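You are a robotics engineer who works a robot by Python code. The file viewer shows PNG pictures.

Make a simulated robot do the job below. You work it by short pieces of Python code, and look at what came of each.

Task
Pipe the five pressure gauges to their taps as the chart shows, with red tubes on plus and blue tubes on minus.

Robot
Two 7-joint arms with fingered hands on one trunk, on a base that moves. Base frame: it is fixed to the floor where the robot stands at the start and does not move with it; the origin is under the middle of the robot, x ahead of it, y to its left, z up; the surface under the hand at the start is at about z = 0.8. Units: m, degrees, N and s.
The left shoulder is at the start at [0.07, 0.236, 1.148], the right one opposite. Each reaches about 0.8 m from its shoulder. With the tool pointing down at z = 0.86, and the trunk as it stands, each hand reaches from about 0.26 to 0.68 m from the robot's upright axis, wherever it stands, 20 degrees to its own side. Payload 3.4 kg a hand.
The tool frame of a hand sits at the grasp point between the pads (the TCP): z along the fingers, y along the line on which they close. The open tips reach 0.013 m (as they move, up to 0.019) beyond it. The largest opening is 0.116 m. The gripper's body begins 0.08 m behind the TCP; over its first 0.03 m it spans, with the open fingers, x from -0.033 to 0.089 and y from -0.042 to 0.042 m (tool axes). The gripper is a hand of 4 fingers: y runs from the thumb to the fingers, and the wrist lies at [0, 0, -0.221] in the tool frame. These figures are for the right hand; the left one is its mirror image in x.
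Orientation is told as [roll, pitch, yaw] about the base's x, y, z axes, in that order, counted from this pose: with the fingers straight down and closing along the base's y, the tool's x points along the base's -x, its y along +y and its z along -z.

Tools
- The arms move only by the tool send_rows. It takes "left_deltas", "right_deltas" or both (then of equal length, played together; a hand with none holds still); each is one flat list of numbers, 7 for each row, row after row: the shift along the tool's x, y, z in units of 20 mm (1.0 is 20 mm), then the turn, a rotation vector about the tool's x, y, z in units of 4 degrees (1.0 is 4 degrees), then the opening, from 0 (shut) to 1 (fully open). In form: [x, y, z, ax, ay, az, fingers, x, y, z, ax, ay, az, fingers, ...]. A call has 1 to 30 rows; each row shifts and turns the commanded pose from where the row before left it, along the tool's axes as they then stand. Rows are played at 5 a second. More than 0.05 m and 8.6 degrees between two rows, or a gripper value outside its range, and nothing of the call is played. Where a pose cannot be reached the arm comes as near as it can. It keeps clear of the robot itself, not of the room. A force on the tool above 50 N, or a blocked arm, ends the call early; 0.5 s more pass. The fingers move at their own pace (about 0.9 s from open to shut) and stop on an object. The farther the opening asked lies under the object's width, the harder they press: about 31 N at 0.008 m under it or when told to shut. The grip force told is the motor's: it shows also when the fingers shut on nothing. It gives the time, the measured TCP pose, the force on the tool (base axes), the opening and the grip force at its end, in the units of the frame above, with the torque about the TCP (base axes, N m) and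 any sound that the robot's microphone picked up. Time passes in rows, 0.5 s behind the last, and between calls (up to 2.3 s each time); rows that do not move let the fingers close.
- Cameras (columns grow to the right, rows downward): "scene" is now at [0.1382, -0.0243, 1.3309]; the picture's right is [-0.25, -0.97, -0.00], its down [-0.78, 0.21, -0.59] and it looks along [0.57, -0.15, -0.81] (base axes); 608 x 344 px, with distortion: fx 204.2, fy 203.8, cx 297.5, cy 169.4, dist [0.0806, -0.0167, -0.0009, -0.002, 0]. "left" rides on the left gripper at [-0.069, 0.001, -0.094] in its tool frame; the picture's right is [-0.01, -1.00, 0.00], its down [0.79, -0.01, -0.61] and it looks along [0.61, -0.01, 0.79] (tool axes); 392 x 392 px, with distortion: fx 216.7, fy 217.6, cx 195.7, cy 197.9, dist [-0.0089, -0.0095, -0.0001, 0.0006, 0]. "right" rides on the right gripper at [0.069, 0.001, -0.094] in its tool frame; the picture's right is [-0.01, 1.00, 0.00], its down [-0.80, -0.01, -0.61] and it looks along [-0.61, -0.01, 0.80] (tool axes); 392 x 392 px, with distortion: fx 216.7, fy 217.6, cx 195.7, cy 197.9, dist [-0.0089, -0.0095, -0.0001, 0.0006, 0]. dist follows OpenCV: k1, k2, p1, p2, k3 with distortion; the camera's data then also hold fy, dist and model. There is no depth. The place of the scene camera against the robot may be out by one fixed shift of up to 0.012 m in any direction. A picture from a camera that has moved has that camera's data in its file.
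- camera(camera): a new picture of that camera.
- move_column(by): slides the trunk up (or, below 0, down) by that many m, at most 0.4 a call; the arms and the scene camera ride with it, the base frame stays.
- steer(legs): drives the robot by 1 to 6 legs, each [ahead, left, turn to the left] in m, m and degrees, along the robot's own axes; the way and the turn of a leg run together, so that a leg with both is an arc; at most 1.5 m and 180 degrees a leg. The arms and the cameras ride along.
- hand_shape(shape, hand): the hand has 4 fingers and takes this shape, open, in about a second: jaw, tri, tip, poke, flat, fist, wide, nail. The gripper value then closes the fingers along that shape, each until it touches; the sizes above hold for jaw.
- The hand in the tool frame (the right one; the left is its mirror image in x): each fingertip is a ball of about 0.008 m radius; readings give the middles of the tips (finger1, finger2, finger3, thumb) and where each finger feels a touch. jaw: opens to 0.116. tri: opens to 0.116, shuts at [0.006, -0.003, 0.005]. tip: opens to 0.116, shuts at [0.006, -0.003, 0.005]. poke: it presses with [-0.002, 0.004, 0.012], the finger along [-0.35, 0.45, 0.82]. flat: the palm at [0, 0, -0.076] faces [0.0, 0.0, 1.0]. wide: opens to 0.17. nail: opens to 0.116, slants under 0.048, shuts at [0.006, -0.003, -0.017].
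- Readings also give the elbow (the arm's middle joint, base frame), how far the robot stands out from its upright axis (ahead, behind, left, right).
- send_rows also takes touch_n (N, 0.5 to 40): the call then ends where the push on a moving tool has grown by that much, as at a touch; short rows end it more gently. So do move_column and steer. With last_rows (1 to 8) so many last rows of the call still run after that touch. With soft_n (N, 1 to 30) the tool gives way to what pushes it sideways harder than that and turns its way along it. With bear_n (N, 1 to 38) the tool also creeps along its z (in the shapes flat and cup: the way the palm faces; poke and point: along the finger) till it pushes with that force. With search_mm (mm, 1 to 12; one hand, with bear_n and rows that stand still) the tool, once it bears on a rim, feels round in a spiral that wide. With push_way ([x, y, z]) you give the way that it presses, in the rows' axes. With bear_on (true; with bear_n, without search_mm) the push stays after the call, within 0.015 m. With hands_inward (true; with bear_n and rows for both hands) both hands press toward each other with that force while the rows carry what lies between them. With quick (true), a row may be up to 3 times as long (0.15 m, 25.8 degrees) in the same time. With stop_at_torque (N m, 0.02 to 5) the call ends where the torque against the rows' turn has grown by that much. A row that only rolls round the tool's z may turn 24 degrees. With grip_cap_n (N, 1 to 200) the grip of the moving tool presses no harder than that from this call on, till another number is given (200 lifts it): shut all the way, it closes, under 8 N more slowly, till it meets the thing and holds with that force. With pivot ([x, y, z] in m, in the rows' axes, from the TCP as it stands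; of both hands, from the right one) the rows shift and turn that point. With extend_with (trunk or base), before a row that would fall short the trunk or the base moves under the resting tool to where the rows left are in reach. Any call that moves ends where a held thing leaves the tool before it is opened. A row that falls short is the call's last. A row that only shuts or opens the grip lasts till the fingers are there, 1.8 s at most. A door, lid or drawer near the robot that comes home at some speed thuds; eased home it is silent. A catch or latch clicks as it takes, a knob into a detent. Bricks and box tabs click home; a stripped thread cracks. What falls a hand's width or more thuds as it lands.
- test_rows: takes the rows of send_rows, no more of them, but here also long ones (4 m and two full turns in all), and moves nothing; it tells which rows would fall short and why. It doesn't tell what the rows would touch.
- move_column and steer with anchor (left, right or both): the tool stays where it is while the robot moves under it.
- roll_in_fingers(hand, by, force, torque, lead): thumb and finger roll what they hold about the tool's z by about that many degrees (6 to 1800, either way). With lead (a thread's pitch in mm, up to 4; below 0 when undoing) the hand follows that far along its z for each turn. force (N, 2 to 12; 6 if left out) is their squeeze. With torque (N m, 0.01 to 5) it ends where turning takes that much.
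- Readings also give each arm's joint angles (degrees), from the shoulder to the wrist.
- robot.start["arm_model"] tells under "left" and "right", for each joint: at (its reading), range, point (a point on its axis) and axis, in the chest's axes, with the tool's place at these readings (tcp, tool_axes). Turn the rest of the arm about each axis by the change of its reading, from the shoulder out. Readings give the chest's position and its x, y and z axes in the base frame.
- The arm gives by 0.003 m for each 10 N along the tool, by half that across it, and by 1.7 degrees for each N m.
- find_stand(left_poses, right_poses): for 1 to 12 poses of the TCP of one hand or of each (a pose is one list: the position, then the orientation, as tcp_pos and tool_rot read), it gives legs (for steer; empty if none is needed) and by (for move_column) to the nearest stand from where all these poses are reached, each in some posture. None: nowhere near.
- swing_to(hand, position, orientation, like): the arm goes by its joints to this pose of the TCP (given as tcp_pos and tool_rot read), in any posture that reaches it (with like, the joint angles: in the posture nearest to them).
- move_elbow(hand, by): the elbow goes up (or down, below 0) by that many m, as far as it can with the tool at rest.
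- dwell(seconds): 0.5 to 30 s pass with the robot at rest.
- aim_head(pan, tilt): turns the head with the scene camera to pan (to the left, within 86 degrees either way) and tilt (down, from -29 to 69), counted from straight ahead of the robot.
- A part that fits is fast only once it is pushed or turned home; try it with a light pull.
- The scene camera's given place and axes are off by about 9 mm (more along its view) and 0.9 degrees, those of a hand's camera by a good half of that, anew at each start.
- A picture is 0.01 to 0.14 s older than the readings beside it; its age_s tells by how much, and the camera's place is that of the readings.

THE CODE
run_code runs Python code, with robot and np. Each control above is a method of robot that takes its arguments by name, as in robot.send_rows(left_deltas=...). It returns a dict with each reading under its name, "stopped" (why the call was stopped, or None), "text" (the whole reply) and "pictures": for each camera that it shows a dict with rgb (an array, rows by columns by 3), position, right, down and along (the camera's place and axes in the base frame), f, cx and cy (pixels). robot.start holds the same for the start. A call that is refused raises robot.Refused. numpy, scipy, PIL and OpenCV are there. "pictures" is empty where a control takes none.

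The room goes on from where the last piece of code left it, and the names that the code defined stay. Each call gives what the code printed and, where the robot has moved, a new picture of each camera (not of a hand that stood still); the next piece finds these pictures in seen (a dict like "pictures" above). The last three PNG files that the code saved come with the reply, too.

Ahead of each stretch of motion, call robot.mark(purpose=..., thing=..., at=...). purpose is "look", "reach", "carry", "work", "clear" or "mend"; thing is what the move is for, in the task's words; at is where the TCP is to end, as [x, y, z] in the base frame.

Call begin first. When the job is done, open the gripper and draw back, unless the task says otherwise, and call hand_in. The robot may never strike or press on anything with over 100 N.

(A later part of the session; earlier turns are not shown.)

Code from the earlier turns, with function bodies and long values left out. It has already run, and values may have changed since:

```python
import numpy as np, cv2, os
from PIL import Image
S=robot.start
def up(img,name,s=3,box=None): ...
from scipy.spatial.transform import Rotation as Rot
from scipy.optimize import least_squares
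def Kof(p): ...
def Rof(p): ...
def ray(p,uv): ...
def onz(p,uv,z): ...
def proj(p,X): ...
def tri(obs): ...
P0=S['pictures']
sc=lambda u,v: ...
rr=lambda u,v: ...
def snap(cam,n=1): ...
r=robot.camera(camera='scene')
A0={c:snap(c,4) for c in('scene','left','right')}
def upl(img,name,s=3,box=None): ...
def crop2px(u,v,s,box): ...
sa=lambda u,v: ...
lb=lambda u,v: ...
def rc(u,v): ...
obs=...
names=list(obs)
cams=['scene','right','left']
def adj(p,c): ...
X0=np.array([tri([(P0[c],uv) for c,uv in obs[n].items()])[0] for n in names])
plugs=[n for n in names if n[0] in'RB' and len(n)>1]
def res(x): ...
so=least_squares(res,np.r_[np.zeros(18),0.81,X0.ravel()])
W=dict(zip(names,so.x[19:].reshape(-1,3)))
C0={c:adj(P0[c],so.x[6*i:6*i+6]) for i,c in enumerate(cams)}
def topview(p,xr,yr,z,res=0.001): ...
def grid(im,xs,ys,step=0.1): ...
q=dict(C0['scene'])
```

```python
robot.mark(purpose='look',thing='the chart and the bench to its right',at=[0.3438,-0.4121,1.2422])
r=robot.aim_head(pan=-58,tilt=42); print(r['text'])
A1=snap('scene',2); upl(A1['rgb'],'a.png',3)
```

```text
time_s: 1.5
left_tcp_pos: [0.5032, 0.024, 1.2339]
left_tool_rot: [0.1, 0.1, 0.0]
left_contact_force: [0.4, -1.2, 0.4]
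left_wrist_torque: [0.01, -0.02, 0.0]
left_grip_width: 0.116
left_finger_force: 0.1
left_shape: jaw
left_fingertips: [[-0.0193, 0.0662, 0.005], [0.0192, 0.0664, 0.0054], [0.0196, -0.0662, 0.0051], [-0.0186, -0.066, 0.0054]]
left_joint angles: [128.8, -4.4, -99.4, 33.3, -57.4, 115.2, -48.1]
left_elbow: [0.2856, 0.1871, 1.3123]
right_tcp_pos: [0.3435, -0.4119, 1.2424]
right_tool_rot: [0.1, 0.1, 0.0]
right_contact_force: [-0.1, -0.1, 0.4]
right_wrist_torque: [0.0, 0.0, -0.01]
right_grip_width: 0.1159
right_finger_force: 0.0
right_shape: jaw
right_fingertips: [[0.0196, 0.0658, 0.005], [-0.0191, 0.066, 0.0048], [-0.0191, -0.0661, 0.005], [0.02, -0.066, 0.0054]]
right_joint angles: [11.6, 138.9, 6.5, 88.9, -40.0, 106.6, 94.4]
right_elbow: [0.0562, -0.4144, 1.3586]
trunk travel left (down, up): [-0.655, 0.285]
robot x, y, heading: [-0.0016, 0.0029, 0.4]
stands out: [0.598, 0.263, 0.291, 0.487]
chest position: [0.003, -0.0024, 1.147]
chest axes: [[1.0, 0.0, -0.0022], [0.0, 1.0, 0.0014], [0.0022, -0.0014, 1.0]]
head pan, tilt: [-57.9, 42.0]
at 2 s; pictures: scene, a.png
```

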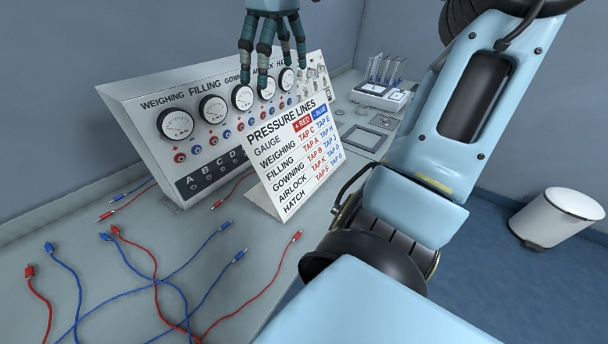

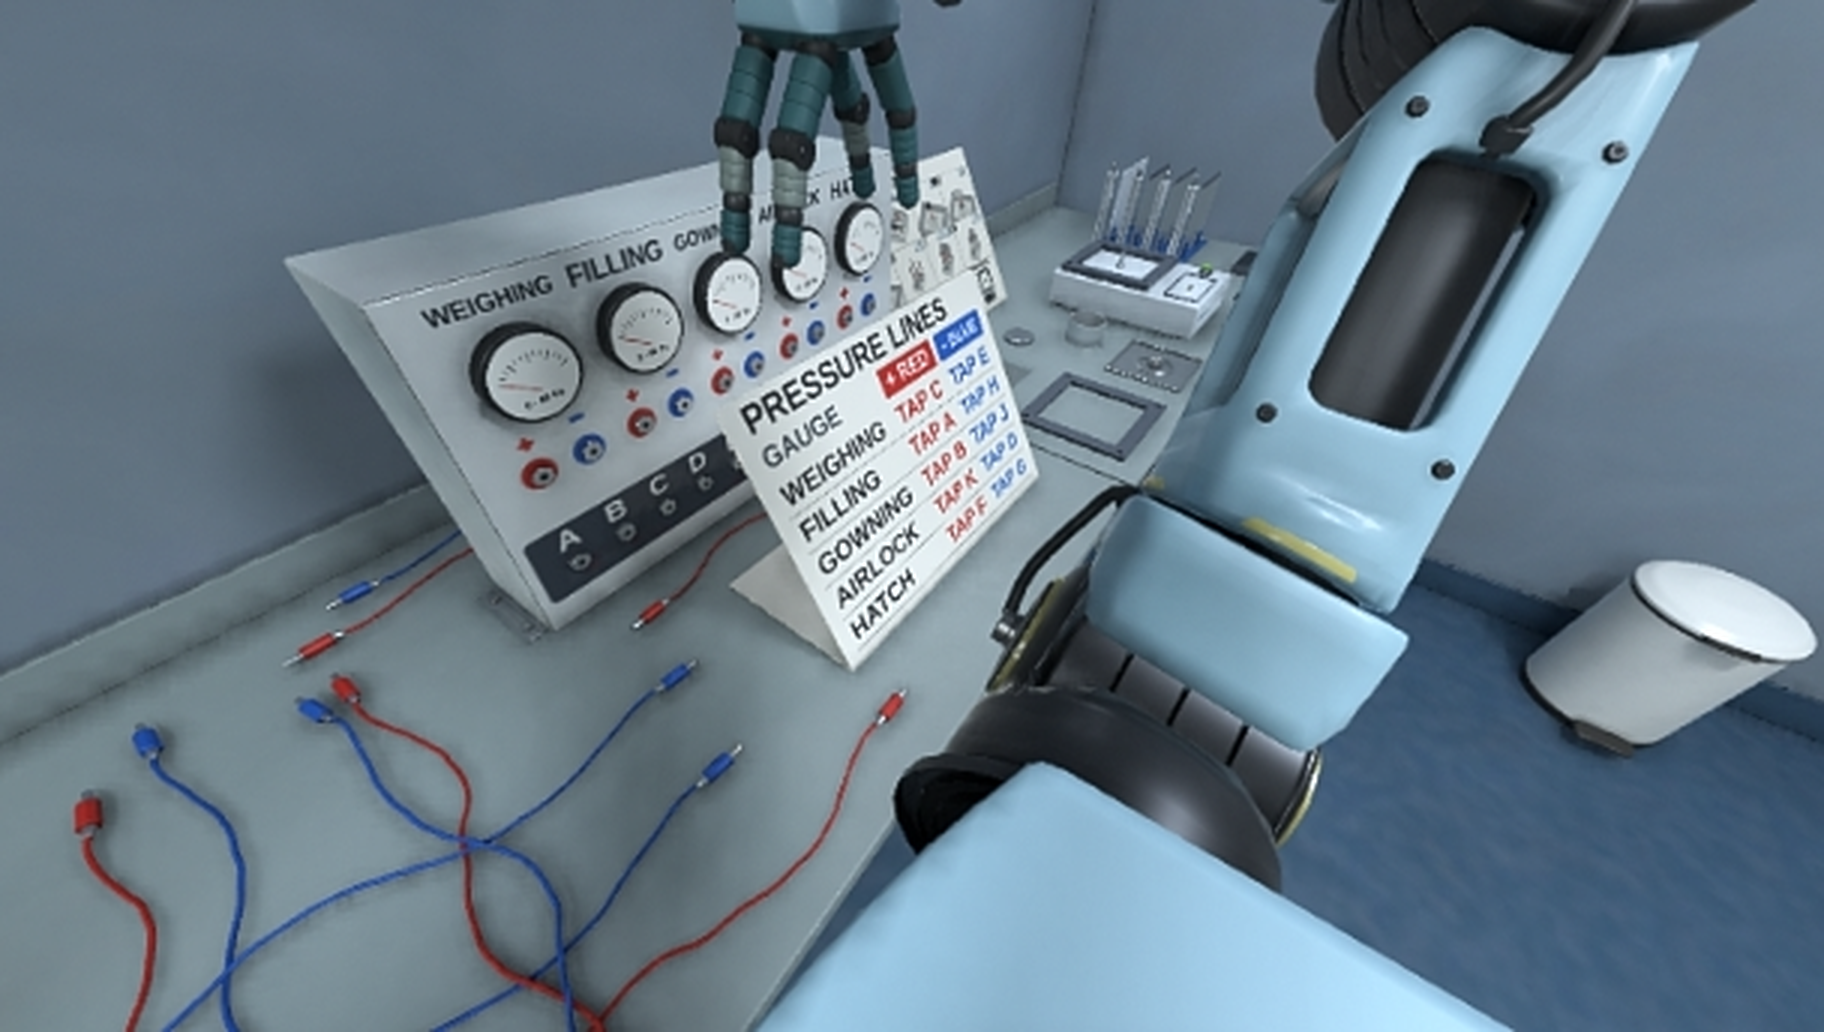

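```python
import time
cS=so.x[:6]
C1=adj(A1,cS)
for n in ['W+','W-','G-','A','cTL','cBL','cBR','pBL','R4','R5','R3r']: print(n,(proj(C1,W[n])[0]+.5)*3)
yaw0=np.radians(-5.13); eu=np.array([np.cos(yaw0),np.sin(yaw0),0]); ev=np.array([-np.sin(yaw0),np.cos(yaw0),0]); ez=np.array([0,0,1.])
RP=np.array([eu,ev,ez]).T
toP=lambda X:np.array(X)@RP
toW=lambda X:np.array(X)@RP.T
for n in W: print(n,toP(W[n]))
def onplane(p,uv,n,d):
    o,dd=ray(p,uv); return o+dd*(d-o@n)/(dd@n)
uf=toP(W['pBL'])[0]; vl=toP(W['pBL'])[1]
s0=C0['scene']
print('TLf',toP(onplane(s0,sa(192,148),eu,uf)),toP(onplane(C1,sc(360,302),eu,uf)))
print('TLb',toP(onplane(s0,sa(122,20),ev,vl)),toP(onplane(C1,sc(285,261),ev,vl)))
print('BLb',toP(onz(s0,sa(62,722),0.801)))
print('TR',toP(onplane(C1,sc(893,150),eu,uf)))
n_ch=np.cross(W['cBR']-W['cBL'],W['cTL']-W['cBL']); n_ch/=np.linalg.norm(n_ch); print(toP(n_ch))
print('cTR',toP(onplane(s0,sa(1657,472),n_ch,n_ch@W['cBL'])))
print('wall',toP(onz(s0,sc(535,328),0.801)),'edge',toP(onz(s0,sc(376,912),0.801)),toP(onz(s0,sc(1200,757),0.801)))
for k,uv in {'A+':sa(882,509),'A-':sa(976,498),'H+':sa(1088,486),'H-':sa(1180,475)}.items(): print(k,toP(onplane(s0,uv,eu,0.621)))
```

```text
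W+ [542.1055 477.7064]
W- [591.617  452.7573]
G- [757.4576 367.2588]
A [579.8788 563.0105]
cTL [709.0962 412.9266]
cBL [851.2309 672.0898]
cBR [1037.9905  477.2893]
pBL [554.3689 632.1337]
R4 [650.9556 612.7603]
R5 [316.4329 647.1799]
R3r [889.0059 706.9051]
W+ [ 0.621  -0.2335  0.9871]
W- [ 0.6209 -0.283   0.987 ]
F+ [ 0.6213 -0.343   0.987 ]
F- [ 0.6211 -0.3923  0.9871]
G+ [ 0.6209 -0.4519  0.9872]
G- [ 0.621  -0.501   0.9872]
A [ 0.6202 -0.2302  0.8741]
B [ 0.6213 -0.2854  0.8732]
cTL [ 0.4951 -0.3367  1.0587]
cBL [ 0.3417 -0.3349  0.8024]
cBR [ 0.3397 -0.7533  0.7985]
cBack [ 0.5319 -0.3347  0.8021]
pBL [ 0.6264 -0.1807  0.8033]
R4 [ 0.5643 -0.2559  0.8079]
B3r [ 0.4782 -0.2204  0.8078]
B4r [ 0.3725 -0.1846  0.8078]
R3r [ 0.2844 -0.3251  0.8078]
R5 [ 0.7874 -0.0328  0.8079]
B3l [0.5167 0.2208 0.8077]
B4l [0.3932 0.2649 0.8078]
R1n [0.301  0.2004 0.8081]
B1n [0.3354 0.0871 0.8075]
R3l [0.2811 0.1213 0.8074]
R2n [ 0.2675 -0.0197  0.8077]
TLf [ 0.6264 -0.1796  1.1623] [ 0.6264 -0.1838  1.167 ]
TLb [ 0.7454 -0.1807  1.164 ] [ 0.7346 -0.1807  1.1662]
BLb [ 0.7458 -0.1802  0.801 ]
TR [ 0.6264 -0.7729  1.1663]
[-0.8582 -0.0008  0.5134]
cTR [ 0.4937 -0.7621  1.0559]
wall [0.8786 0.3308 0.801 ] edge [0.2196 0.3265 0.801 ] [ 0.2178 -0.3036  0.801 ]
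A+ [ 0.621  -0.5599  0.9875]
A- [ 0.621  -0.6089  0.9876]
H+ [ 0.621  -0.6682  0.9871]
H- [ 0.621  -0.7167  0.9874]
at 2 s; pictures: none, as the robot has not moved
```

```python
robot.mark(purpose='look',thing='free bench room for the chart',at=[0.3438,-0.4121,1.2422])
r=robot.aim_head(pan=55,tilt=38)
A2=snap('scene',2); upl(A2['rgb'],'a.png',3)
```

```text
at 4 s; pictures: scene, a.png
```

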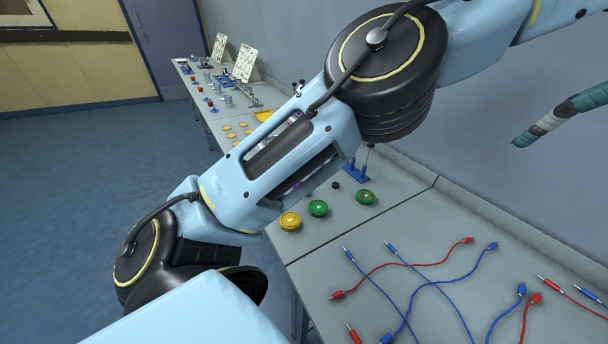

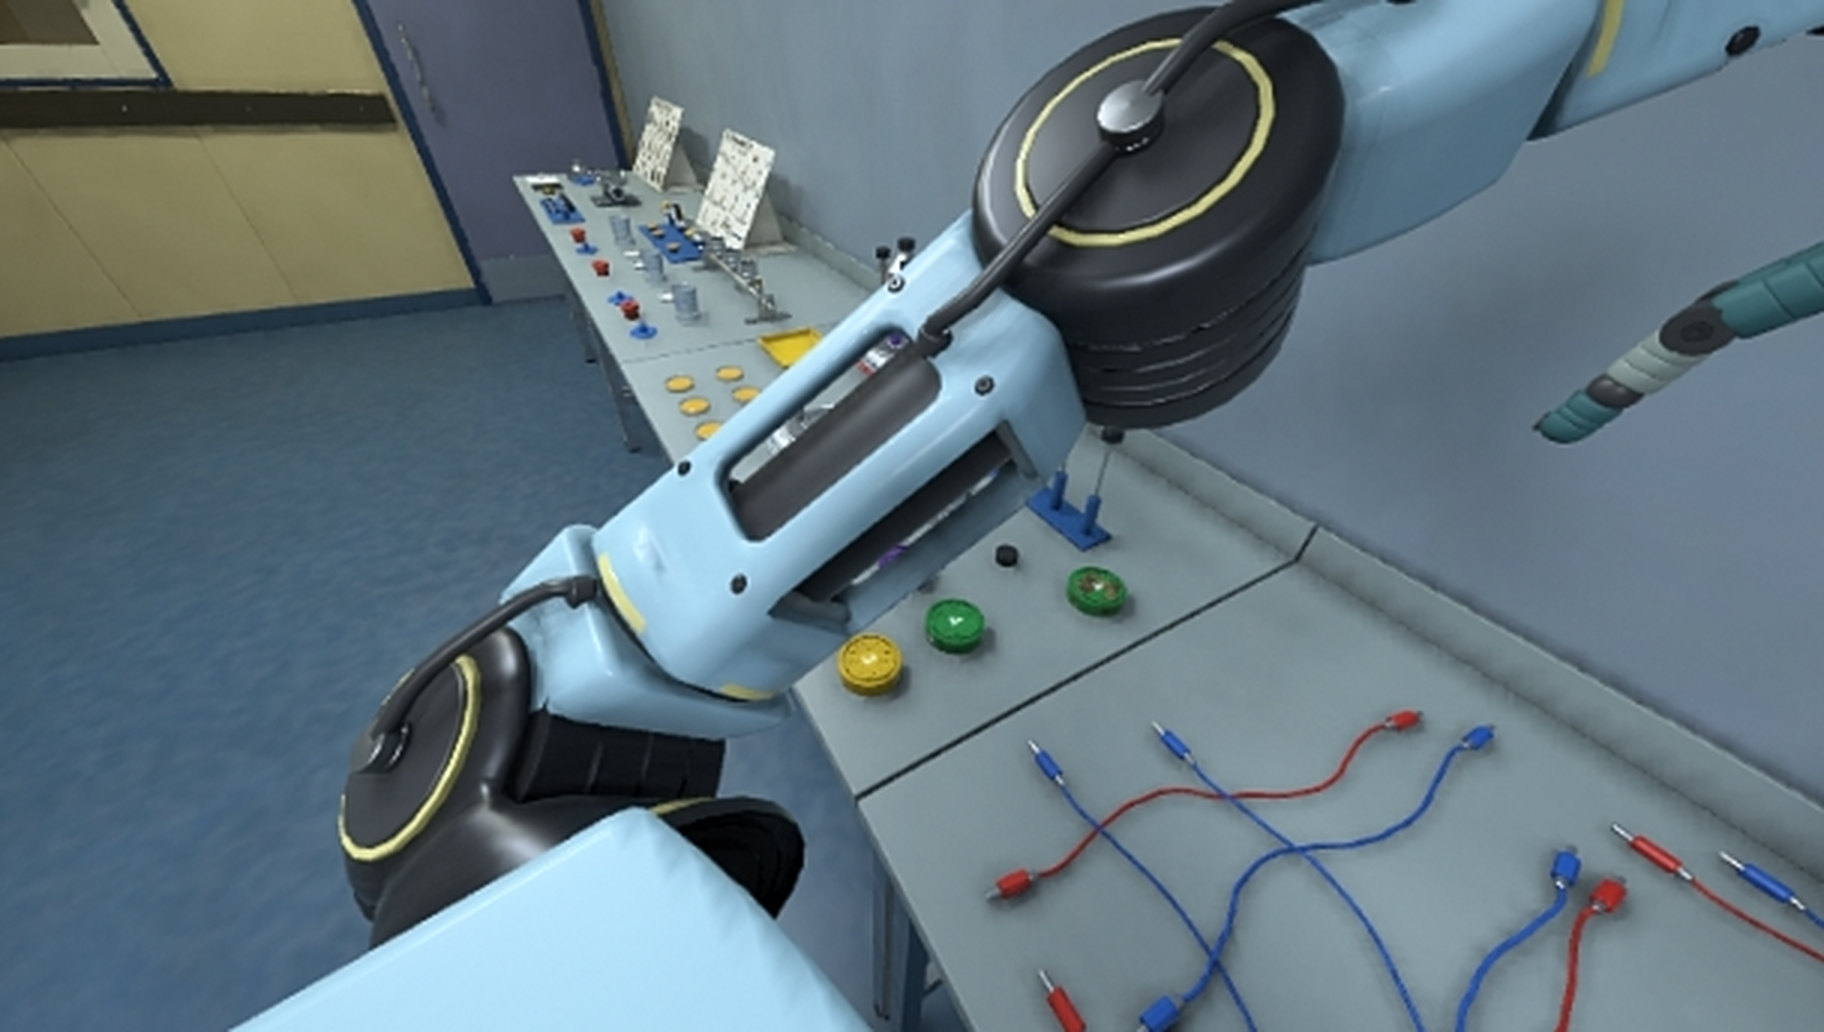

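```python
AM=S['arm_model']
R0T=np.diag([-1.,1,-1])
def rot2R(r): return Rot.from_euler('xyz',r,degrees=True).as_matrix()@R0T
def R2rot(R): return Rot.from_matrix(R@R0T.T).as_euler('xyz',degrees=True)
def rodr(a,t):
    K=np.array([[0,-a[2],a[1]],[a[2],0,-a[0]],[-a[1],a[0],0]]); return np.eye(3)+np.sin(t)*K+(1-np.cos(t))*K@K
for h in AM:
    m=AM[h]; m['ax']=np.array(m['axis'])/np.linalg.norm(m['axis'],axis=1)[:,None]; m['pt']=np.array(m['point']); m['rg']=np.array(m['range']); m['q0']=np.array(m['at'])
    U,_,Vt=np.linalg.svd(np.array(m['tool_axes']).T); m['R']=U@Vt
def fk(h,q,full=False):
    m=AM[h]; R=np.eye(3); t=np.zeros(3); ax=[];pt=[]
    for i in range(7):
        ax.append(R@m['ax'][i]); pt.append(R@m['pt'][i]+t)
        Ri=rodr(m['ax'][i],np.radians(q[i]-m['q0'][i])); t=t+R@(m['pt'][i]-Ri@m['pt'][i]); R=R@Ri
    p=R@np.array(m['tcp'])+t; Rt=R@m['R']
    return (p,Rt,np.array(ax),np.array(pt)) if full else (p,Rt)
def ik(h,p,R,q0,it=60,margin=3,center=0.0):
    m=AM[h]; q=np.array(q0,float); lo=m['rg'][:,0]+margin; hi=m['rg'][:,1]-margin; q=np.clip(q,lo,hi)
    for k in range(it):
        pc,Rc,ax,pt=fk(h,q,True); e=np.r_[p-pc,0.3*Rot.from_matrix(R@Rc.T).as_rotvec()]
        if np.linalg.norm(e)<2e-4 and (center==0 or k>25): break
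        J=np.r_[np.cross(ax,pc-pt).T,0.3*ax.T]; w=np.ones(7)
        for _ in range(3):
            Jw=J*w; Ji=Jw.T@np.linalg.inv(Jw@Jw.T+1e-4*np.eye(6)); dq=Ji@e
            if center and k<25:
                g=-((q-(lo+hi)/2)/((hi-lo)/2))**3*center; dq=dq+(np.eye(7)-Ji@Jw)@(g*w)
            dq=np.degrees(dq)*w; bad=((q+dq<lo)&(q<=lo+1e-6))|((q+dq>hi)&(q>=hi-1e-6))
            if not bad.any(): break
            w[bad]=0
        s=max(1,np.abs(dq).max()/20); q=np.clip(q+dq/s,lo,hi)
    pc,Rc=fk(h,q); return q,np.linalg.norm(p-pc),np.degrees(np.linalg.norm(Rot.from_matrix(R@Rc.T).as_rotvec()))
rng=np.random.default_rng(0)
def iks(h,p,R,n=12):
    out=[]
    for k in range(n):
        q0=rng.uniform(AM[h]['rg'][:,0],AM[h]['rg'][:,1])
        q,e,a=ik(h,p,R,q0,80,center=0.3)
        if e<0.002 and a<0.5:
            mg=np.min(np.minimum(q-AM[h]['rg'][:,0],AM[h]['rg'][:,1]-q)); out.append((mg,q,fk(h,q,True)[3][3]))
    out.sort(key=lambda t:-t[0]); return out
for h in AM:
    p,R=fk(h,AM[h]['q0']); print(h,p,R2rot(R)); print(fk(h,np.zeros(7),True))
    pt=AM[h]['pt']; print(np.linalg.norm(pt[3]-pt[1]),np.linalg.norm(pt[5]-pt[3]))
upl(A0['left']['rgb'],'a.png',4,(100,150,300,392))
```

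```text
left [0.4968 0.0277 0.089 ] [-0.1375 -0.2464  0.0118]
(array([ 0.0692,  0.2366, -0.7985]), array([[ 0.0002,  1.    ,  0.0022],
       [ 1.    , -0.0002, -0.0014],
       [-0.0014,  0.0022, -1.    ]]), array([[ 0.    , -1.    ,  0.0014],
       [ 1.    ,  0.    ,  0.0023],
       [-0.0022,  0.0014,  1.    ],
       [-0.0001, -1.    ,  0.0014],
       [-0.0022,  0.0014,  1.    ],
       [-0.0001, -1.    ,  0.0014],
       [-0.0022,  0.0014,  1.    ]]), array([[ 0.0675,  0.1708,  0.    ],
       [ 0.0675,  0.2377, -0.0001],
       [ 0.0677,  0.2376, -0.0821],
       [ 0.0968,  0.2373, -0.2735],
       [ 0.0684,  0.2372, -0.3707],
       [ 0.0688,  0.2369, -0.577 ],
       [ 0.0689,  0.2369, -0.632 ]]))
0.2749449035716065 0.304865576935147
right [ 0.3387 -0.4086  0.0975] [-0.1089 -0.2063  0.0002]
(array([ 0.0692, -0.2355, -0.7977]), array([[ 0.    ,  1.    ,  0.0021],
       [ 1.    , -0.    , -0.0012],
       [-0.0012,  0.0021, -1.    ]]), array([[ 0.    , -1.    ,  0.0014],
       [-1.    , -0.    , -0.0022],
       [ 0.0022, -0.0014, -1.    ],
       [-0.0001, -1.    ,  0.0014],
       [ 0.0022, -0.0013, -1.    ],
       [-0.0001, -1.    ,  0.0013],
       [ 0.0021, -0.0012, -1.    ]]), array([[ 0.0675, -0.1676,  0.0005],
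       [ 0.0675, -0.2345,  0.0006],
       [ 0.0676, -0.2346, -0.0814],
       [ 0.0968, -0.2349, -0.2728],
       [ 0.0683, -0.235 , -0.3699],
       [ 0.0688, -0.2353, -0.5763],
       [ 0.0689, -0.2354, -0.6313]]))
0.2749443034507171 0.3048444357373118
at 4 s; pictures: a.png
```

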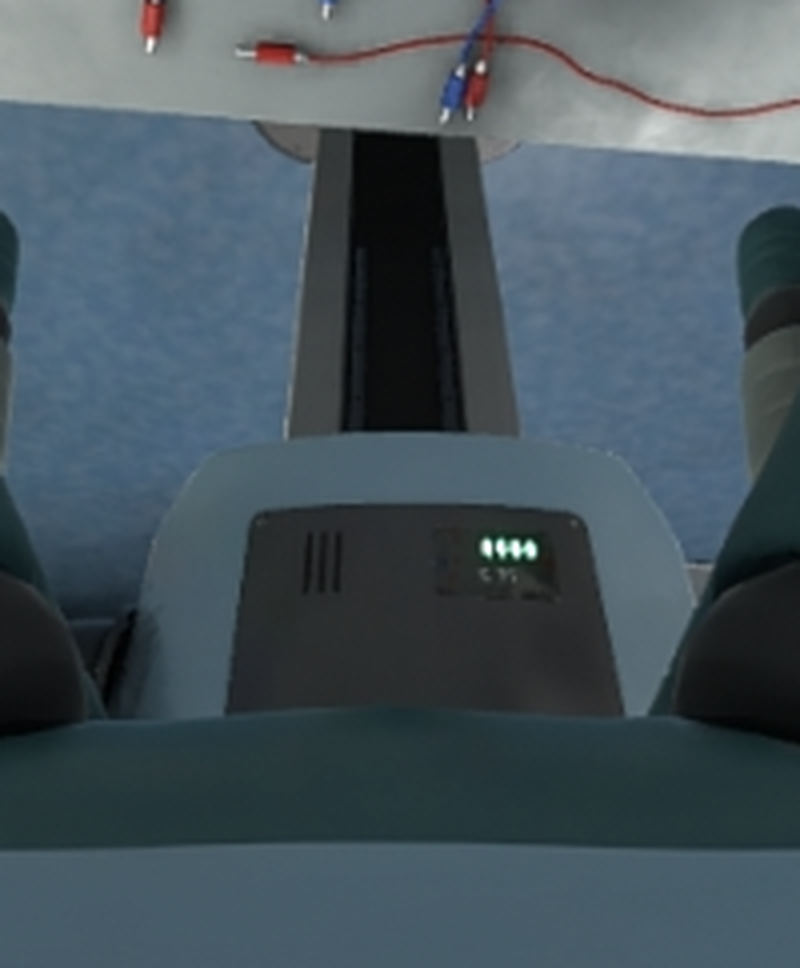

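```python
def chestP(u,v,z): return toW([u,v,z])
def inchest(p,R,c): return RP.T@(p-c),RP.T@R
up_s=np.array([0.513,0,0.858]); up_s/=np.linalg.norm(up_s); back_n=np.array([up_s[2],0,-up_s[0]])
Rch={'right':RP@np.array([up_s,back_n,[0,1,0]]).T,'left':RP@np.array([-up_s,back_n,[0,-1,0]]).T}
print({h:(np.linalg.det(Rch[h]),R2rot(Rch[h])) for h in Rch})
def chart_pt(h,s=0.12,inn=0.02):
    g=np.array([0.341,0,0.801])+s*up_s+0.002*back_n; g[1]=(-0.336-inn) if h=='left' else (-0.758+inn); return g
for h in('left','right'):
    for nm,dp,zc in(('pre',[0,0.07 if h=='left' else -0.07,0.0],1.2),('grip',[0,0,0],1.2),('up',[0,0,0.385],1.43),('top',[0.247,0,0.385],1.43),('top',[0.247,0,0.362],1.35)):
        p,R=inchest(toW(chart_pt(h)+dp),Rch[h],chestP(0.05,-0.547,zc))
        o=iks(h,p,R,8); print(h,nm,len(o))
        for mg,q,el in o[:2]: print('   ',round(mg),q.round(0),el.round(2))
for uv in[(665,915),(700,905),(1235,770),(900,868)]: print(toP(onz(C0['scene'],sc(*uv),0)))
```

```text
{'right': (np.float64(1.0), array([-90.    ,  59.1247, 174.87  ])), 'left': (np.float64(1.0), array([-90.    , -59.1247,  -5.13  ]))}
left pre 3
    10 [  -7.   40.    4.   80.  -51.  100. -162.] [ 0.07  0.41 -0.21]
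    10 [  -7.   41.    3.   80.  -50.   99. -162.] [ 0.07  0.42 -0.21]
left grip 3
    29 [ -9.  41.  -5.  90. 131. -86.  18.] [ 0.06  0.42 -0.21]
    23 [-10.  32.   3.  90. 122. -92.  23.] [ 0.06  0.38 -0.23]
left up 5
    29 [ -10.   39.   15.  114.  -49.   86. -132.] [ 0.06  0.41 -0.21]
    29 [ -10.   39.   15.  114.  -49.   86. -132.] [ 0.06  0.41 -0.21]
left top 4
    14 [  80.   25. -124.   16. -149. -101.   12.] [ 0.32  0.33 -0.06]
    14 [  80.   25. -125.   16. -148. -101.   12.] [ 0.32  0.33 -0.06]
left top 5
    21 [  70.   33.  -53.   35.  -30.   94. -150.] [ 0.3   0.37 -0.07]
    13 [  62.   23.  -13.   34.  114. -102.   38.] [ 0.31  0.34 -0.09]
right pre 6
    19 [ -7.  45.  -2.  79. 135. -96.  15.] [ 0.07 -0.43 -0.19]
    14 [  -7.   39.    5.   79.  128. -101.   19.] [ 0.07 -0.41 -0.21]
right grip 5
    23 [-10.  33.   2.  90. 123. -92.  22.] [ 0.06 -0.39 -0.23]
    23 [-10.  33.   2.  90. 123. -92.  23.] [ 0.06 -0.38 -0.23]
right up 6
    27 [ -10.   37.   16.  113.  -50.   88. -131.] [ 0.06 -0.41 -0.21]
    26 [ -9.  36.  16. 113. 129. -89.  50.] [ 0.06 -0.4  -0.22]
right top 7
    9 [  78.   23. -124.   11. -148. -103.   13.] [ 0.32 -0.32 -0.07]
    9 [  73.   23.  -70.   11.  -19.  103. -162.] [ 0.32 -0.32 -0.07]
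right top 4
    21 [  71.   33.  -57.   33.  -27.   94. -151.] [ 0.3  -0.36 -0.06]
    19 [  67.   31.  -42.   33.  -40.   96. -148.] [ 0.3  -0.36 -0.07]
[0.2639 0.3481 0.    ]
[0.2673 0.2883 0.    ]
[ 0.3261 -0.7816  0.    ]
[ 0.2602 -0.0751  0.    ]
at 4 s; pictures: none, as the robot has not moved
```

```python
ST={}
def upd(r):
    if 'left_tcp_pos' in r: ST.update({k:v for k,v in r.items() if k not in('pictures',)})
    return r
def pose(h): return np.array(ST[h+'_tcp_pos'],float),rot2R(ST[h+'_tool_rot'])
def chest():
    M=np.array(ST['chest axes']).T; U,_,Vt=np.linalg.svd(M); return np.array(ST['chest position'],float),U@Vt
def joints(h): return np.array(ST[h+'_joint angles'],float)
def brief(r=None,hs=('left','right')):
    if r is not None:
        upd(r); print('t',r['time_s'],'stopped:',r['stopped'],{k:v for k,v in r.items() if k not in S and k not in('text','pictures')})
    for h in hs:
        p,R=pose(h); print(' ',h,'P',toP(p),'rotP',R2rot(RP.T@R).round(1),'F',toP(ST[h+'_contact_force']).round(1),'w',ST[h+'_grip_width'],'gf',ST[h+'_finger_force'],'q',joints(h).round(0))
    c,Rc=chest(); print('  chest',toP(c),'hdg',round(np.degrees(np.arctan2(Rc[1,0],Rc[0,0])-yaw0),2))
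upd(r)
def drive(u,v,hd=0.0,**kw):
    c,Rc=chest(); h0=np.arctan2(Rc[1,0],Rc[0,0]); dh=yaw0+np.radians(hd)-h0
    d=toW([u,v,0])-np.r_[c[:2],0]; a=h0+dh/2
    if abs(dh)<np.radians(0.8): dh=0;a=h0
    leg=[float(d[0]*np.cos(a)+d[1]*np.sin(a)),float(-d[0]*np.sin(a)+d[1]*np.cos(a)),float(np.degrees(dh))]
    return upd(robot.steer(legs=[leg],**kw))
robot.mark(purpose='reach',thing='the chart, which stands in front of the taps',at=toW(chart_pt('right')).tolist())
upd(robot.aim_head(pan=0,tilt=48))
r=drive(0.035,-0.54); brief(r); print(r['text'][-420:])
```

```text
t 9.4 stopped: None {}
  left P [ 0.5336 -0.5231  1.2344] rotP [ 0.1  0.1 -0.2] F [ 0.1  0.4 -0.4] w 0.116 gf 0.1 q [129.  -4. -99.  33. -57. 115. -48.]
  right P [ 0.3739 -0.9581  1.2421] rotP [ 0.2  0.  -0.1] F [-0.1 -0.   0.2] w 0.1159 gf 0.1 q [ 12. 139.   6.  89. -40. 107.  94.]
  chest [ 0.034  -0.5468  1.148 ] hdg -0.14
 [0.02, -0.066, 0.0054]]
right_joint angles: [11.5, 138.9, 6.5, 88.8, -40.1, 106.6, 94.3]
right_elbow: [0.0032, -0.9634, 1.3595]
trunk travel left (down, up): [-0.655, 0.285]
robot x, y, heading: [-0.0174, -0.5473, -5.1]
stands out: [0.598, 0.263, 0.29, 0.489]
chest position: [-0.015, -0.5477, 1.148]
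chest axes: [[0.9958, -0.0919, -0.0023], [0.0919, 0.9958, 0.0021], [0.0021, -0.0023, 1.0]]
head pan, tilt: [0.0, 47.9]
at 9 s; pictures: scene, right, left
```

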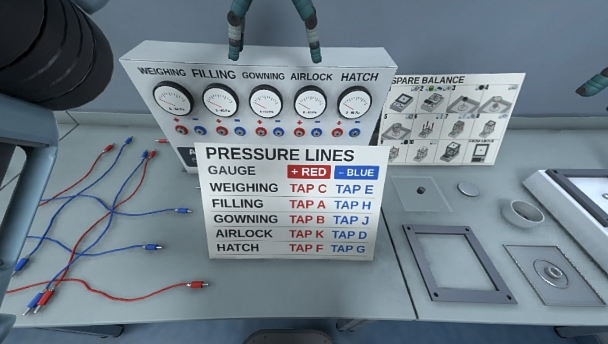

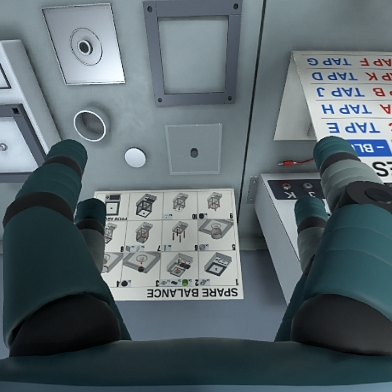

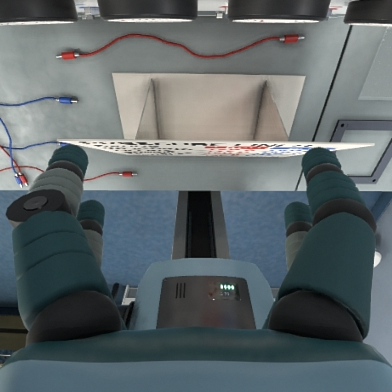

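```python
B0={c:snap(c,3) for c in('scene','left','right')}
upl(B0['scene']['rgb'],'a.png',5,(100,30,440,300))
upl(B0['left']['rgb'],'b.png',4,(0,0,392,200))
upl(B0['right']['rgb'],'c.png',6,(220,30,392,260))
CAL={c:so.x[6*i:6*i+6].copy() for i,c in enumerate(cams)}
for c in cams:
    q=adj(B0[c],CAL[c]); print(c,{n:proj(q,W[n])[0].round(1).tolist() for n in['cTL','cBL','cBR','cBack','R4','W+']})
```

```text
scene {'cTL': [191.5, 143.3], 'cBL': [206.5, 260.5], 'cBR': [371.1, 262.0], 'cBack': [225.3, 197.1], 'R4': [202.3, 187.7], 'W+': [178.0, 132.2]}
right {'cTL': [543.4, 179.1], 'cBL': [476.2, 56.0], 'cBR': [291.7, 49.0], 'cBack': [431.3, 137.0], 'R4': [452.4, 149.3], 'W+': [509.7, 207.1]}
left {'cTL': [51.8, 135.3], 'cBL': [124.5, 154.7], 'cBR': [280.9, 155.9], 'cBack': [107.9, 73.1], 'R4': [65.1, 55.7], 'W+': [-32.1, 19.4]}
at 9 s; pictures: a.png, b.png, c.png
```

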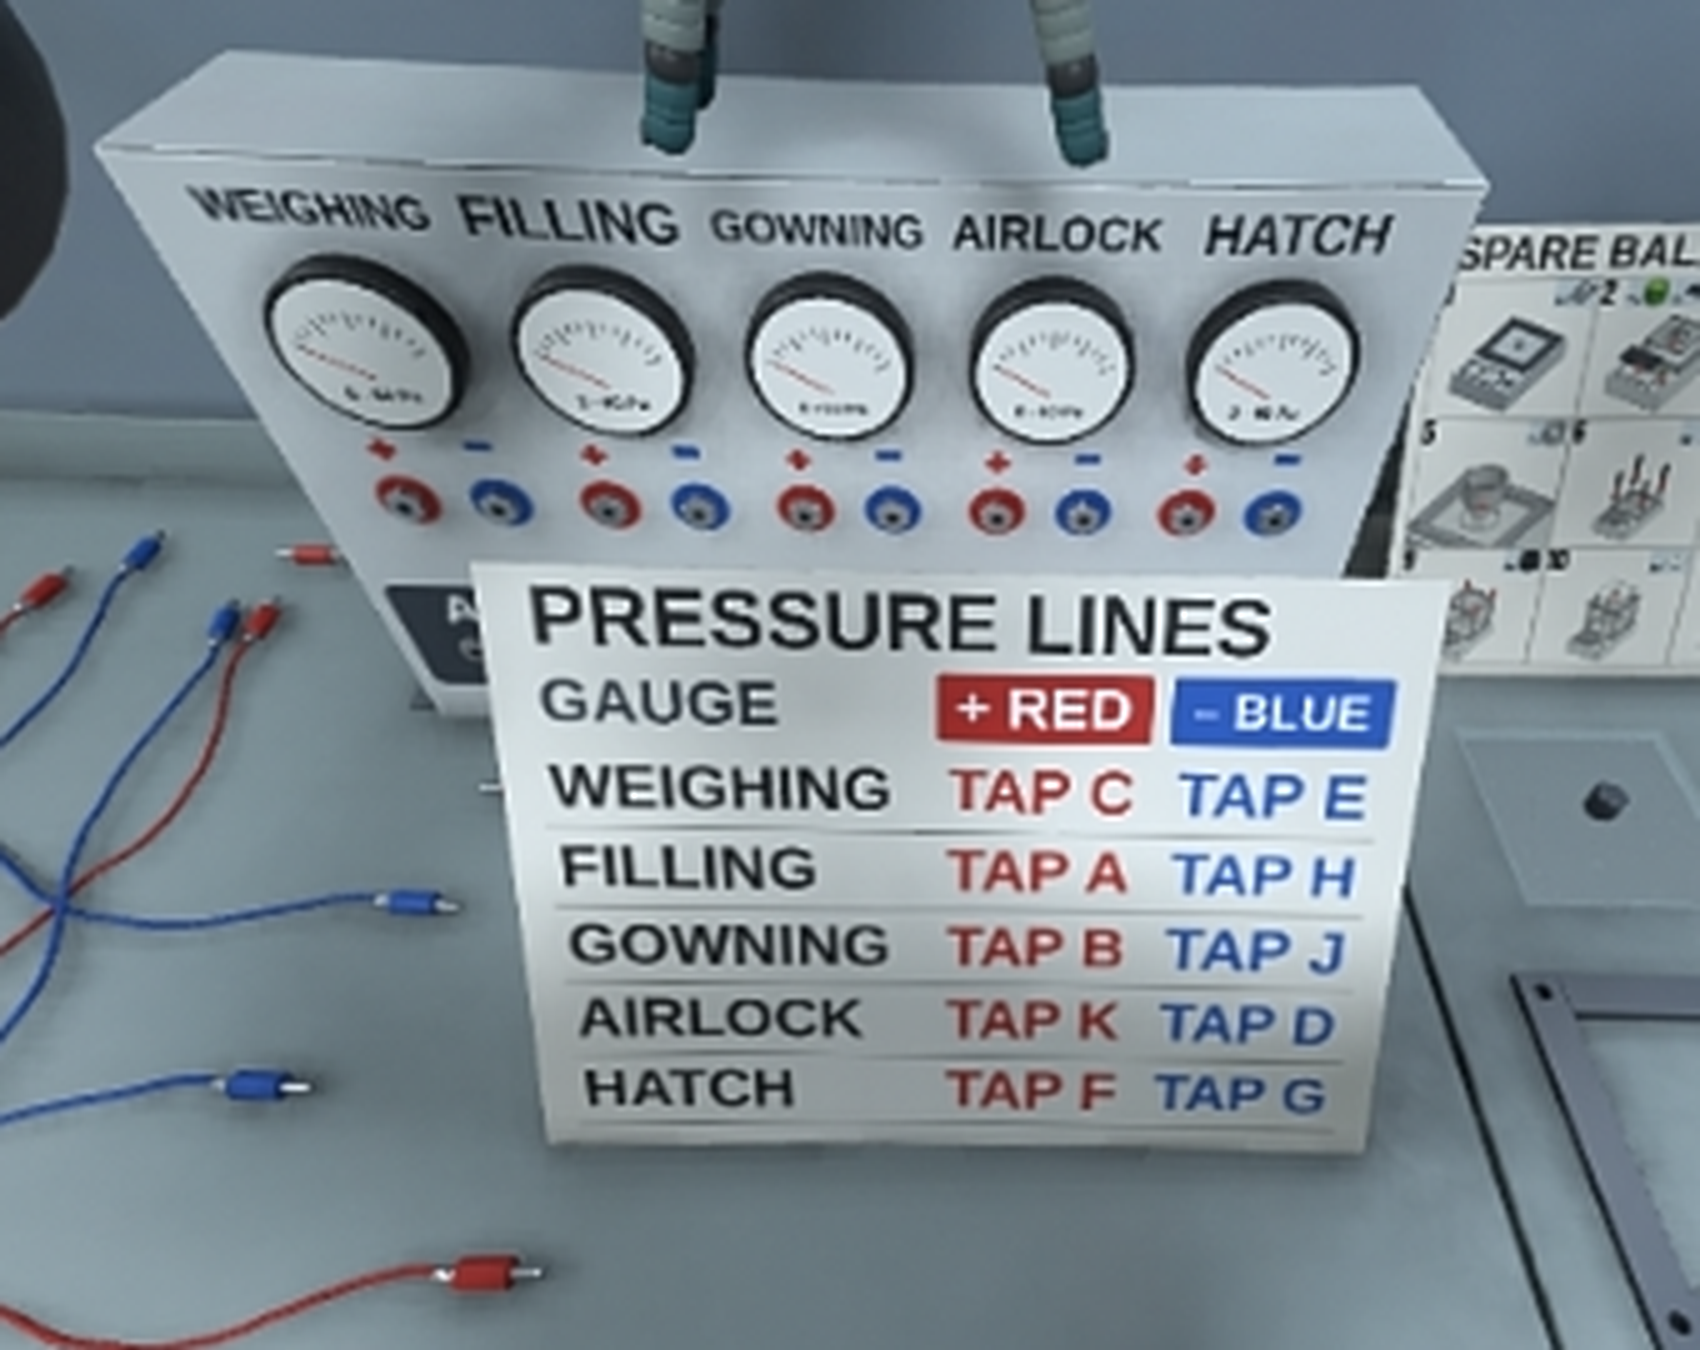

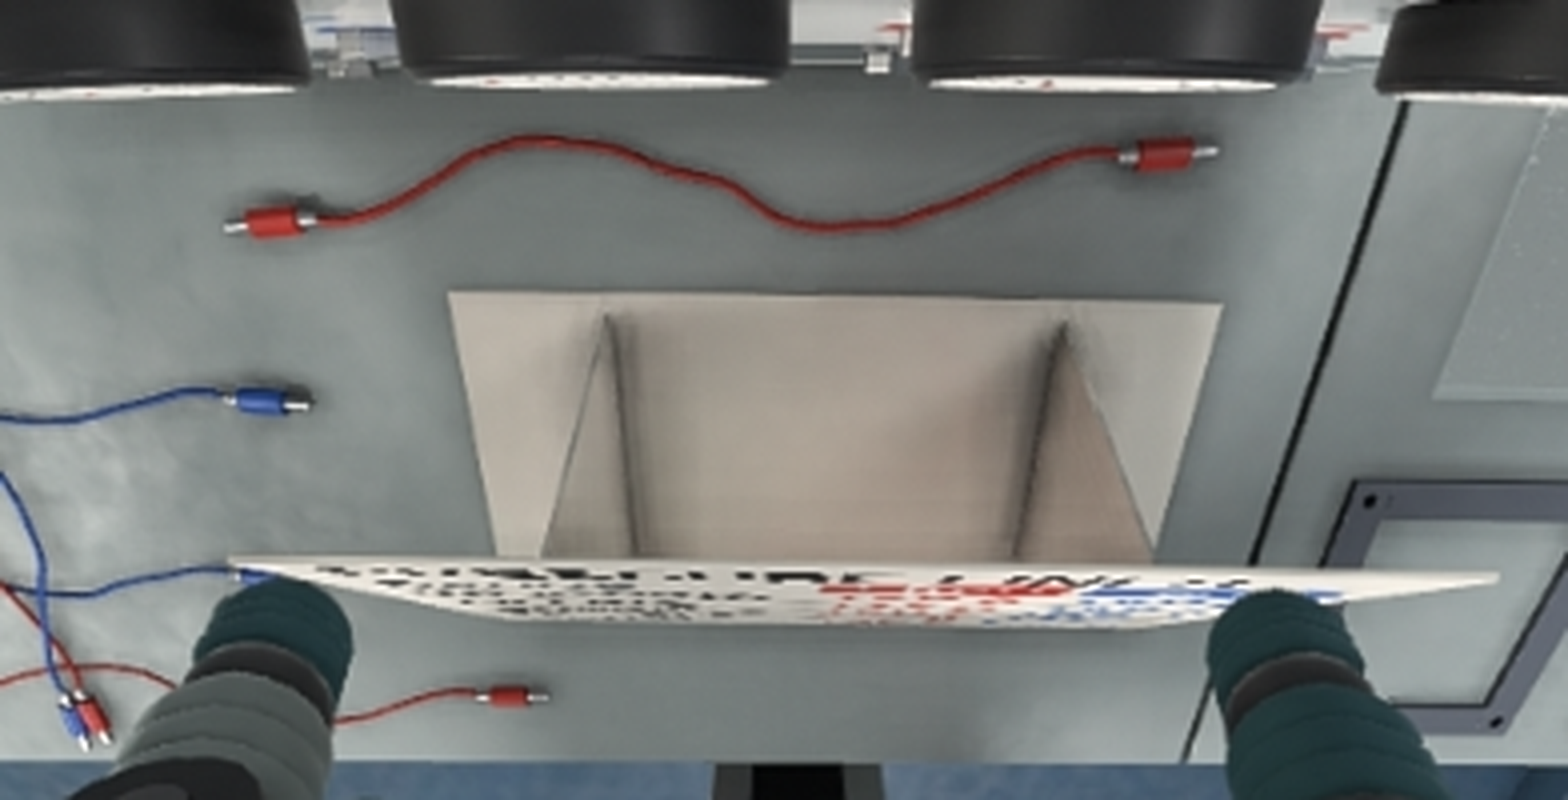

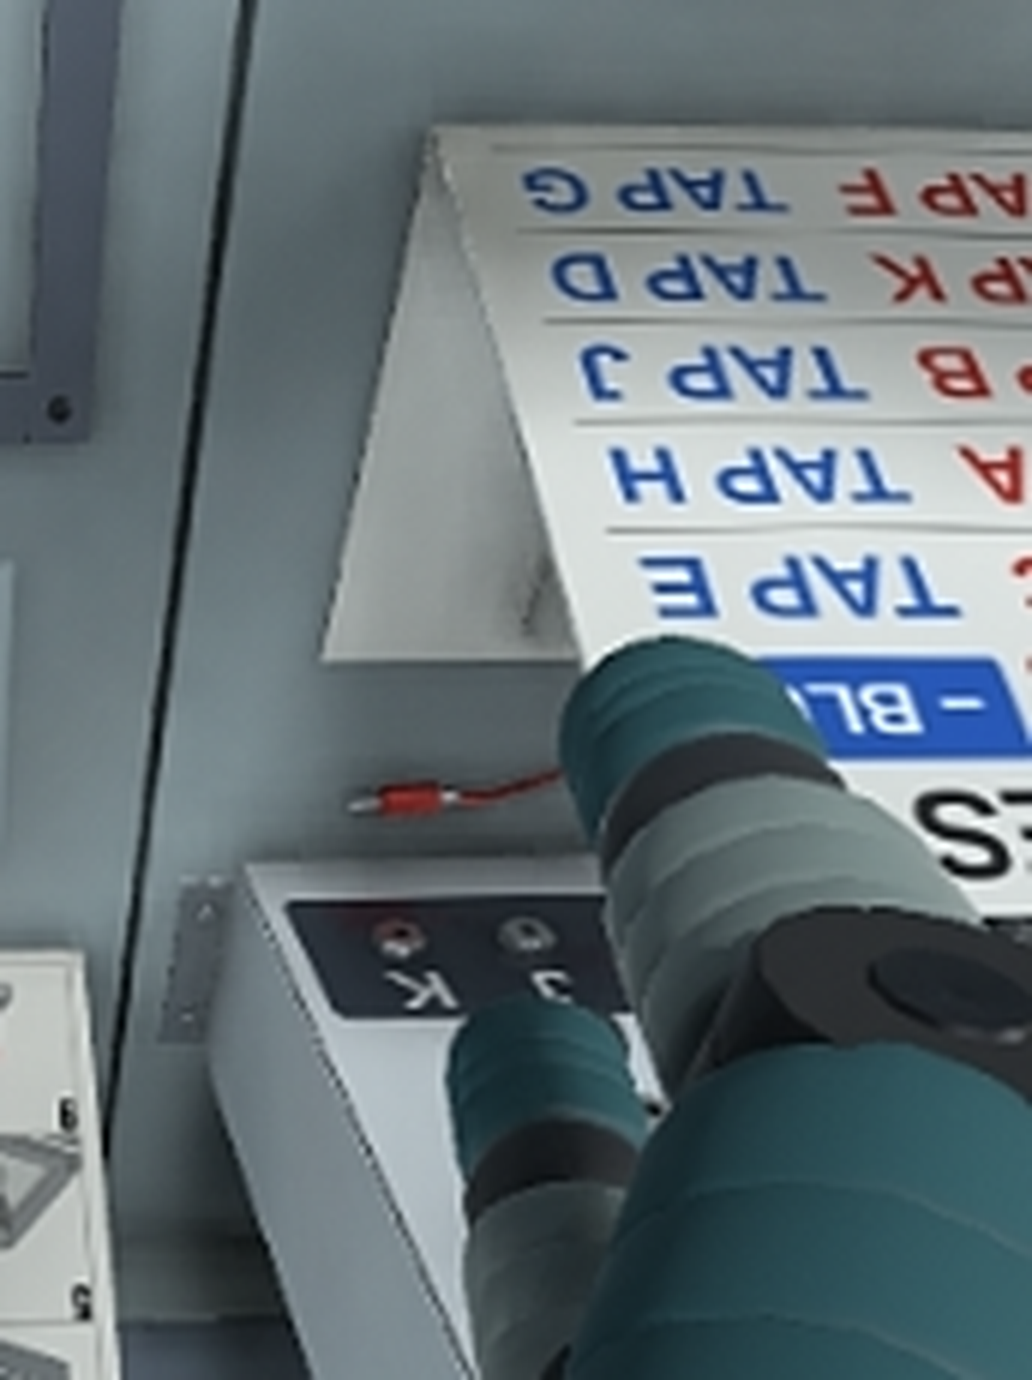

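```python
sb=lambda u,v:crop2px(u,v,5,(100,30)); lb2=lambda u,v:crop2px(u,v,4,(0,0)); rc2=lambda u,v:crop2px(u,v,6,(220,30))
VIEWS={'s0':('scene',P0['scene']),'r0':('right',P0['right']),'l0':('left',P0['left']),'s1':('scene',A1),'s2':('scene',B0['scene']),'l2':('left',B0['left']),'r2':('right',B0['right'])}
OB={n:{c[0]+'0':uv for c,uv in o.items()} for n,o in obs.items()}
def add(view,f,d):
    for n,uv in d.items(): OB.setdefault(n,{})[view]=f(*uv)
add('s0',sa,{'A+':(882,509),'A-':(976,498),'H+':(1088,486),'H-':(1180,475),'cTR':(1657,472),'pTL':(192,148),'pTLb':(122,20)})
add('s2',sb,{'W+':(404,506),'W-':(496,509),'F+':(606,511),'F-':(696,513),'G+':(804,514),'G-':(890,516),'A+':(996,517),'A-':(1082,518),'H+':(1186,519),'H-':(1273,520),
 'cTL':(470,562),'cTR':(1453,580),'cBL':(548,1143),'cBR':(1365,1151),'pTL':(95,148),'pTLb':(227,51),'pBL':(437,715),'B3r':(412,902),'B4r':(258,1085),'R3r':(485,1273),'R5':(315,555)})
add('l2',lb2,{'cTL':(229,558),'cTR':(1498,578),'cBack':(447,292),'cBackR':(1223,304),'R4':(272,222),'R4r':(1166,154),'B3r':(259,401),'R3r':(510,697),'R2n':(94,718)})
add('r2',rc2,{'cBR':(433,125),'cBackR':(323,660),'R4r':(410,799)})
add('s1',sc,{'W+':(541,476),'W-':(591,450),'cBL':(850,670),'R4':(651,612),'R3r':(890,706),'R5':(317,647),'B3r':(677,677),'B4r':(718,767),'pBL':(555,631)})
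def bundle(OB,VIEWS,verbose=True):
    names=[n for n in OB if len(OB[n])>1]
    X0=np.array([tri([(adj(VIEWS[v][1],CAL[VIEWS[v][0]]),uv) for v,uv in OB[n].items()])[0] for n in names])
    vs=list(VIEWS); nv=len(vs)
    def res(x):
        cs={v:adj(VIEWS[v][1],x[6*cams.index(VIEWS[v][0]):][:6]+x[19+6*j:25+6*j]) for j,v in enumerate(vs)}
        X=x[19+6*nv:].reshape(-1,3); r=[]
        for v in vs:
            ii=[i for i,n in enumerate(names) if v in OB[n]]
            r+=list(((proj(cs[v],X[ii])-np.array([OB[names[i]][v] for i in ii]))/0.4).ravel())
        r+=[(Xn[2]-x[18])/0.001 for n,Xn in zip(names,X) if n[0] in'RB' and len(n)>1]
        zz=np.array([Xn[2] for n,Xn in zip(names,X) if n[-1] in'+-']); r+=list((zz-zz.mean())/0.0005)
        for i,c in enumerate(cams):
            s=(0.008,np.radians(.6)) if c=='scene' else (0.003,np.radians(.35))
            r+=list(x[6*i:6*i+3]/s[0])+list(x[6*i+3:6*i+6]/s[1])
        e=x[19:19+6*nv].reshape(-1,6); r+=list((e[:,:3]/0.0005).ravel())+list((e[:,3:]/np.radians(.08)).ravel())
        return np.array(r)
    s=least_squares(res,np.r_[np.concatenate([CAL[c] for c in cams]),0.808,np.zeros(6*nv),X0.ravel()],loss='soft_l1')
    print(s.cost,np.abs(s.fun).max(),'zplug',s.x[18])
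    for i,c in enumerate(cams): CAL[c]=s.x[6*i:6*i+6].copy(); print(c,CAL[c][:3],np.degrees(CAL[c][3:]))
    return dict(zip(names,s.x[19+6*nv:].reshape(-1,3)))
W=bundle(OB,VIEWS)
for n in W: print(n,toP(W[n]))
```

```text
33.70750229912049 3.259959886160646 zplug 0.8040365705278786
scene [ 0.0072  0.0061 -0.0261] [-0.1183  0.5452 -0.8071]
right [0.0019 0.0012 0.0042] [-0.2889  0.0022  0.3084]
left [-0.003  -0.0055 -0.0049] [-0.2875  0.1268 -0.0663]
W+ [ 0.6246 -0.2322  0.9867]
W- [ 0.6244 -0.2821  0.9869]
F+ [ 0.6244 -0.3425  0.9869]
F- [ 0.6245 -0.3922  0.987 ]
G+ [ 0.6248 -0.4524  0.987 ]
G- [ 0.6248 -0.5016  0.9871]
A [ 0.6238 -0.229   0.8724]
B [ 0.625  -0.2847  0.8716]
cTL [ 0.4954 -0.337   1.0601]
cBL [ 0.3437 -0.3356  0.7997]
cBR [ 0.3423 -0.7557  0.7983]
cBack [ 0.5357 -0.3358  0.7974]
pBL [ 0.6303 -0.1783  0.801 ]
R4 [ 0.5684 -0.2549  0.8043]
B3r [ 0.4811 -0.2189  0.8043]
B4r [ 0.3739 -0.1836  0.8041]
R3r [ 0.2856 -0.3262  0.8039]
R5 [ 0.7934 -0.0293  0.804 ]
B3l [0.5191 0.2263 0.8039]
B4l [0.3941 0.2707 0.8039]
R1n [0.3008 0.2053 0.8043]
B1n [0.3359 0.0908 0.8037]
R3l [0.2809 0.1252 0.8037]
R2n [ 0.2673 -0.018   0.8038]
A+ [ 0.6256 -0.5619  0.987 ]
A- [ 0.6257 -0.6113  0.987 ]
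H+ [ 0.6256 -0.6707  0.987 ]
H- [ 0.6258 -0.7202  0.9869]
cTR [ 0.4925 -0.7567  1.0596]
pTL [ 0.6343 -0.1792  1.1622]
pTLb [ 0.752  -0.1792  1.1643]
cBackR [ 0.5347 -0.7557  0.7996]
R4r [ 0.6001 -0.7048  0.8045]
at 9 s; pictures: none, as the robot has not moved
```

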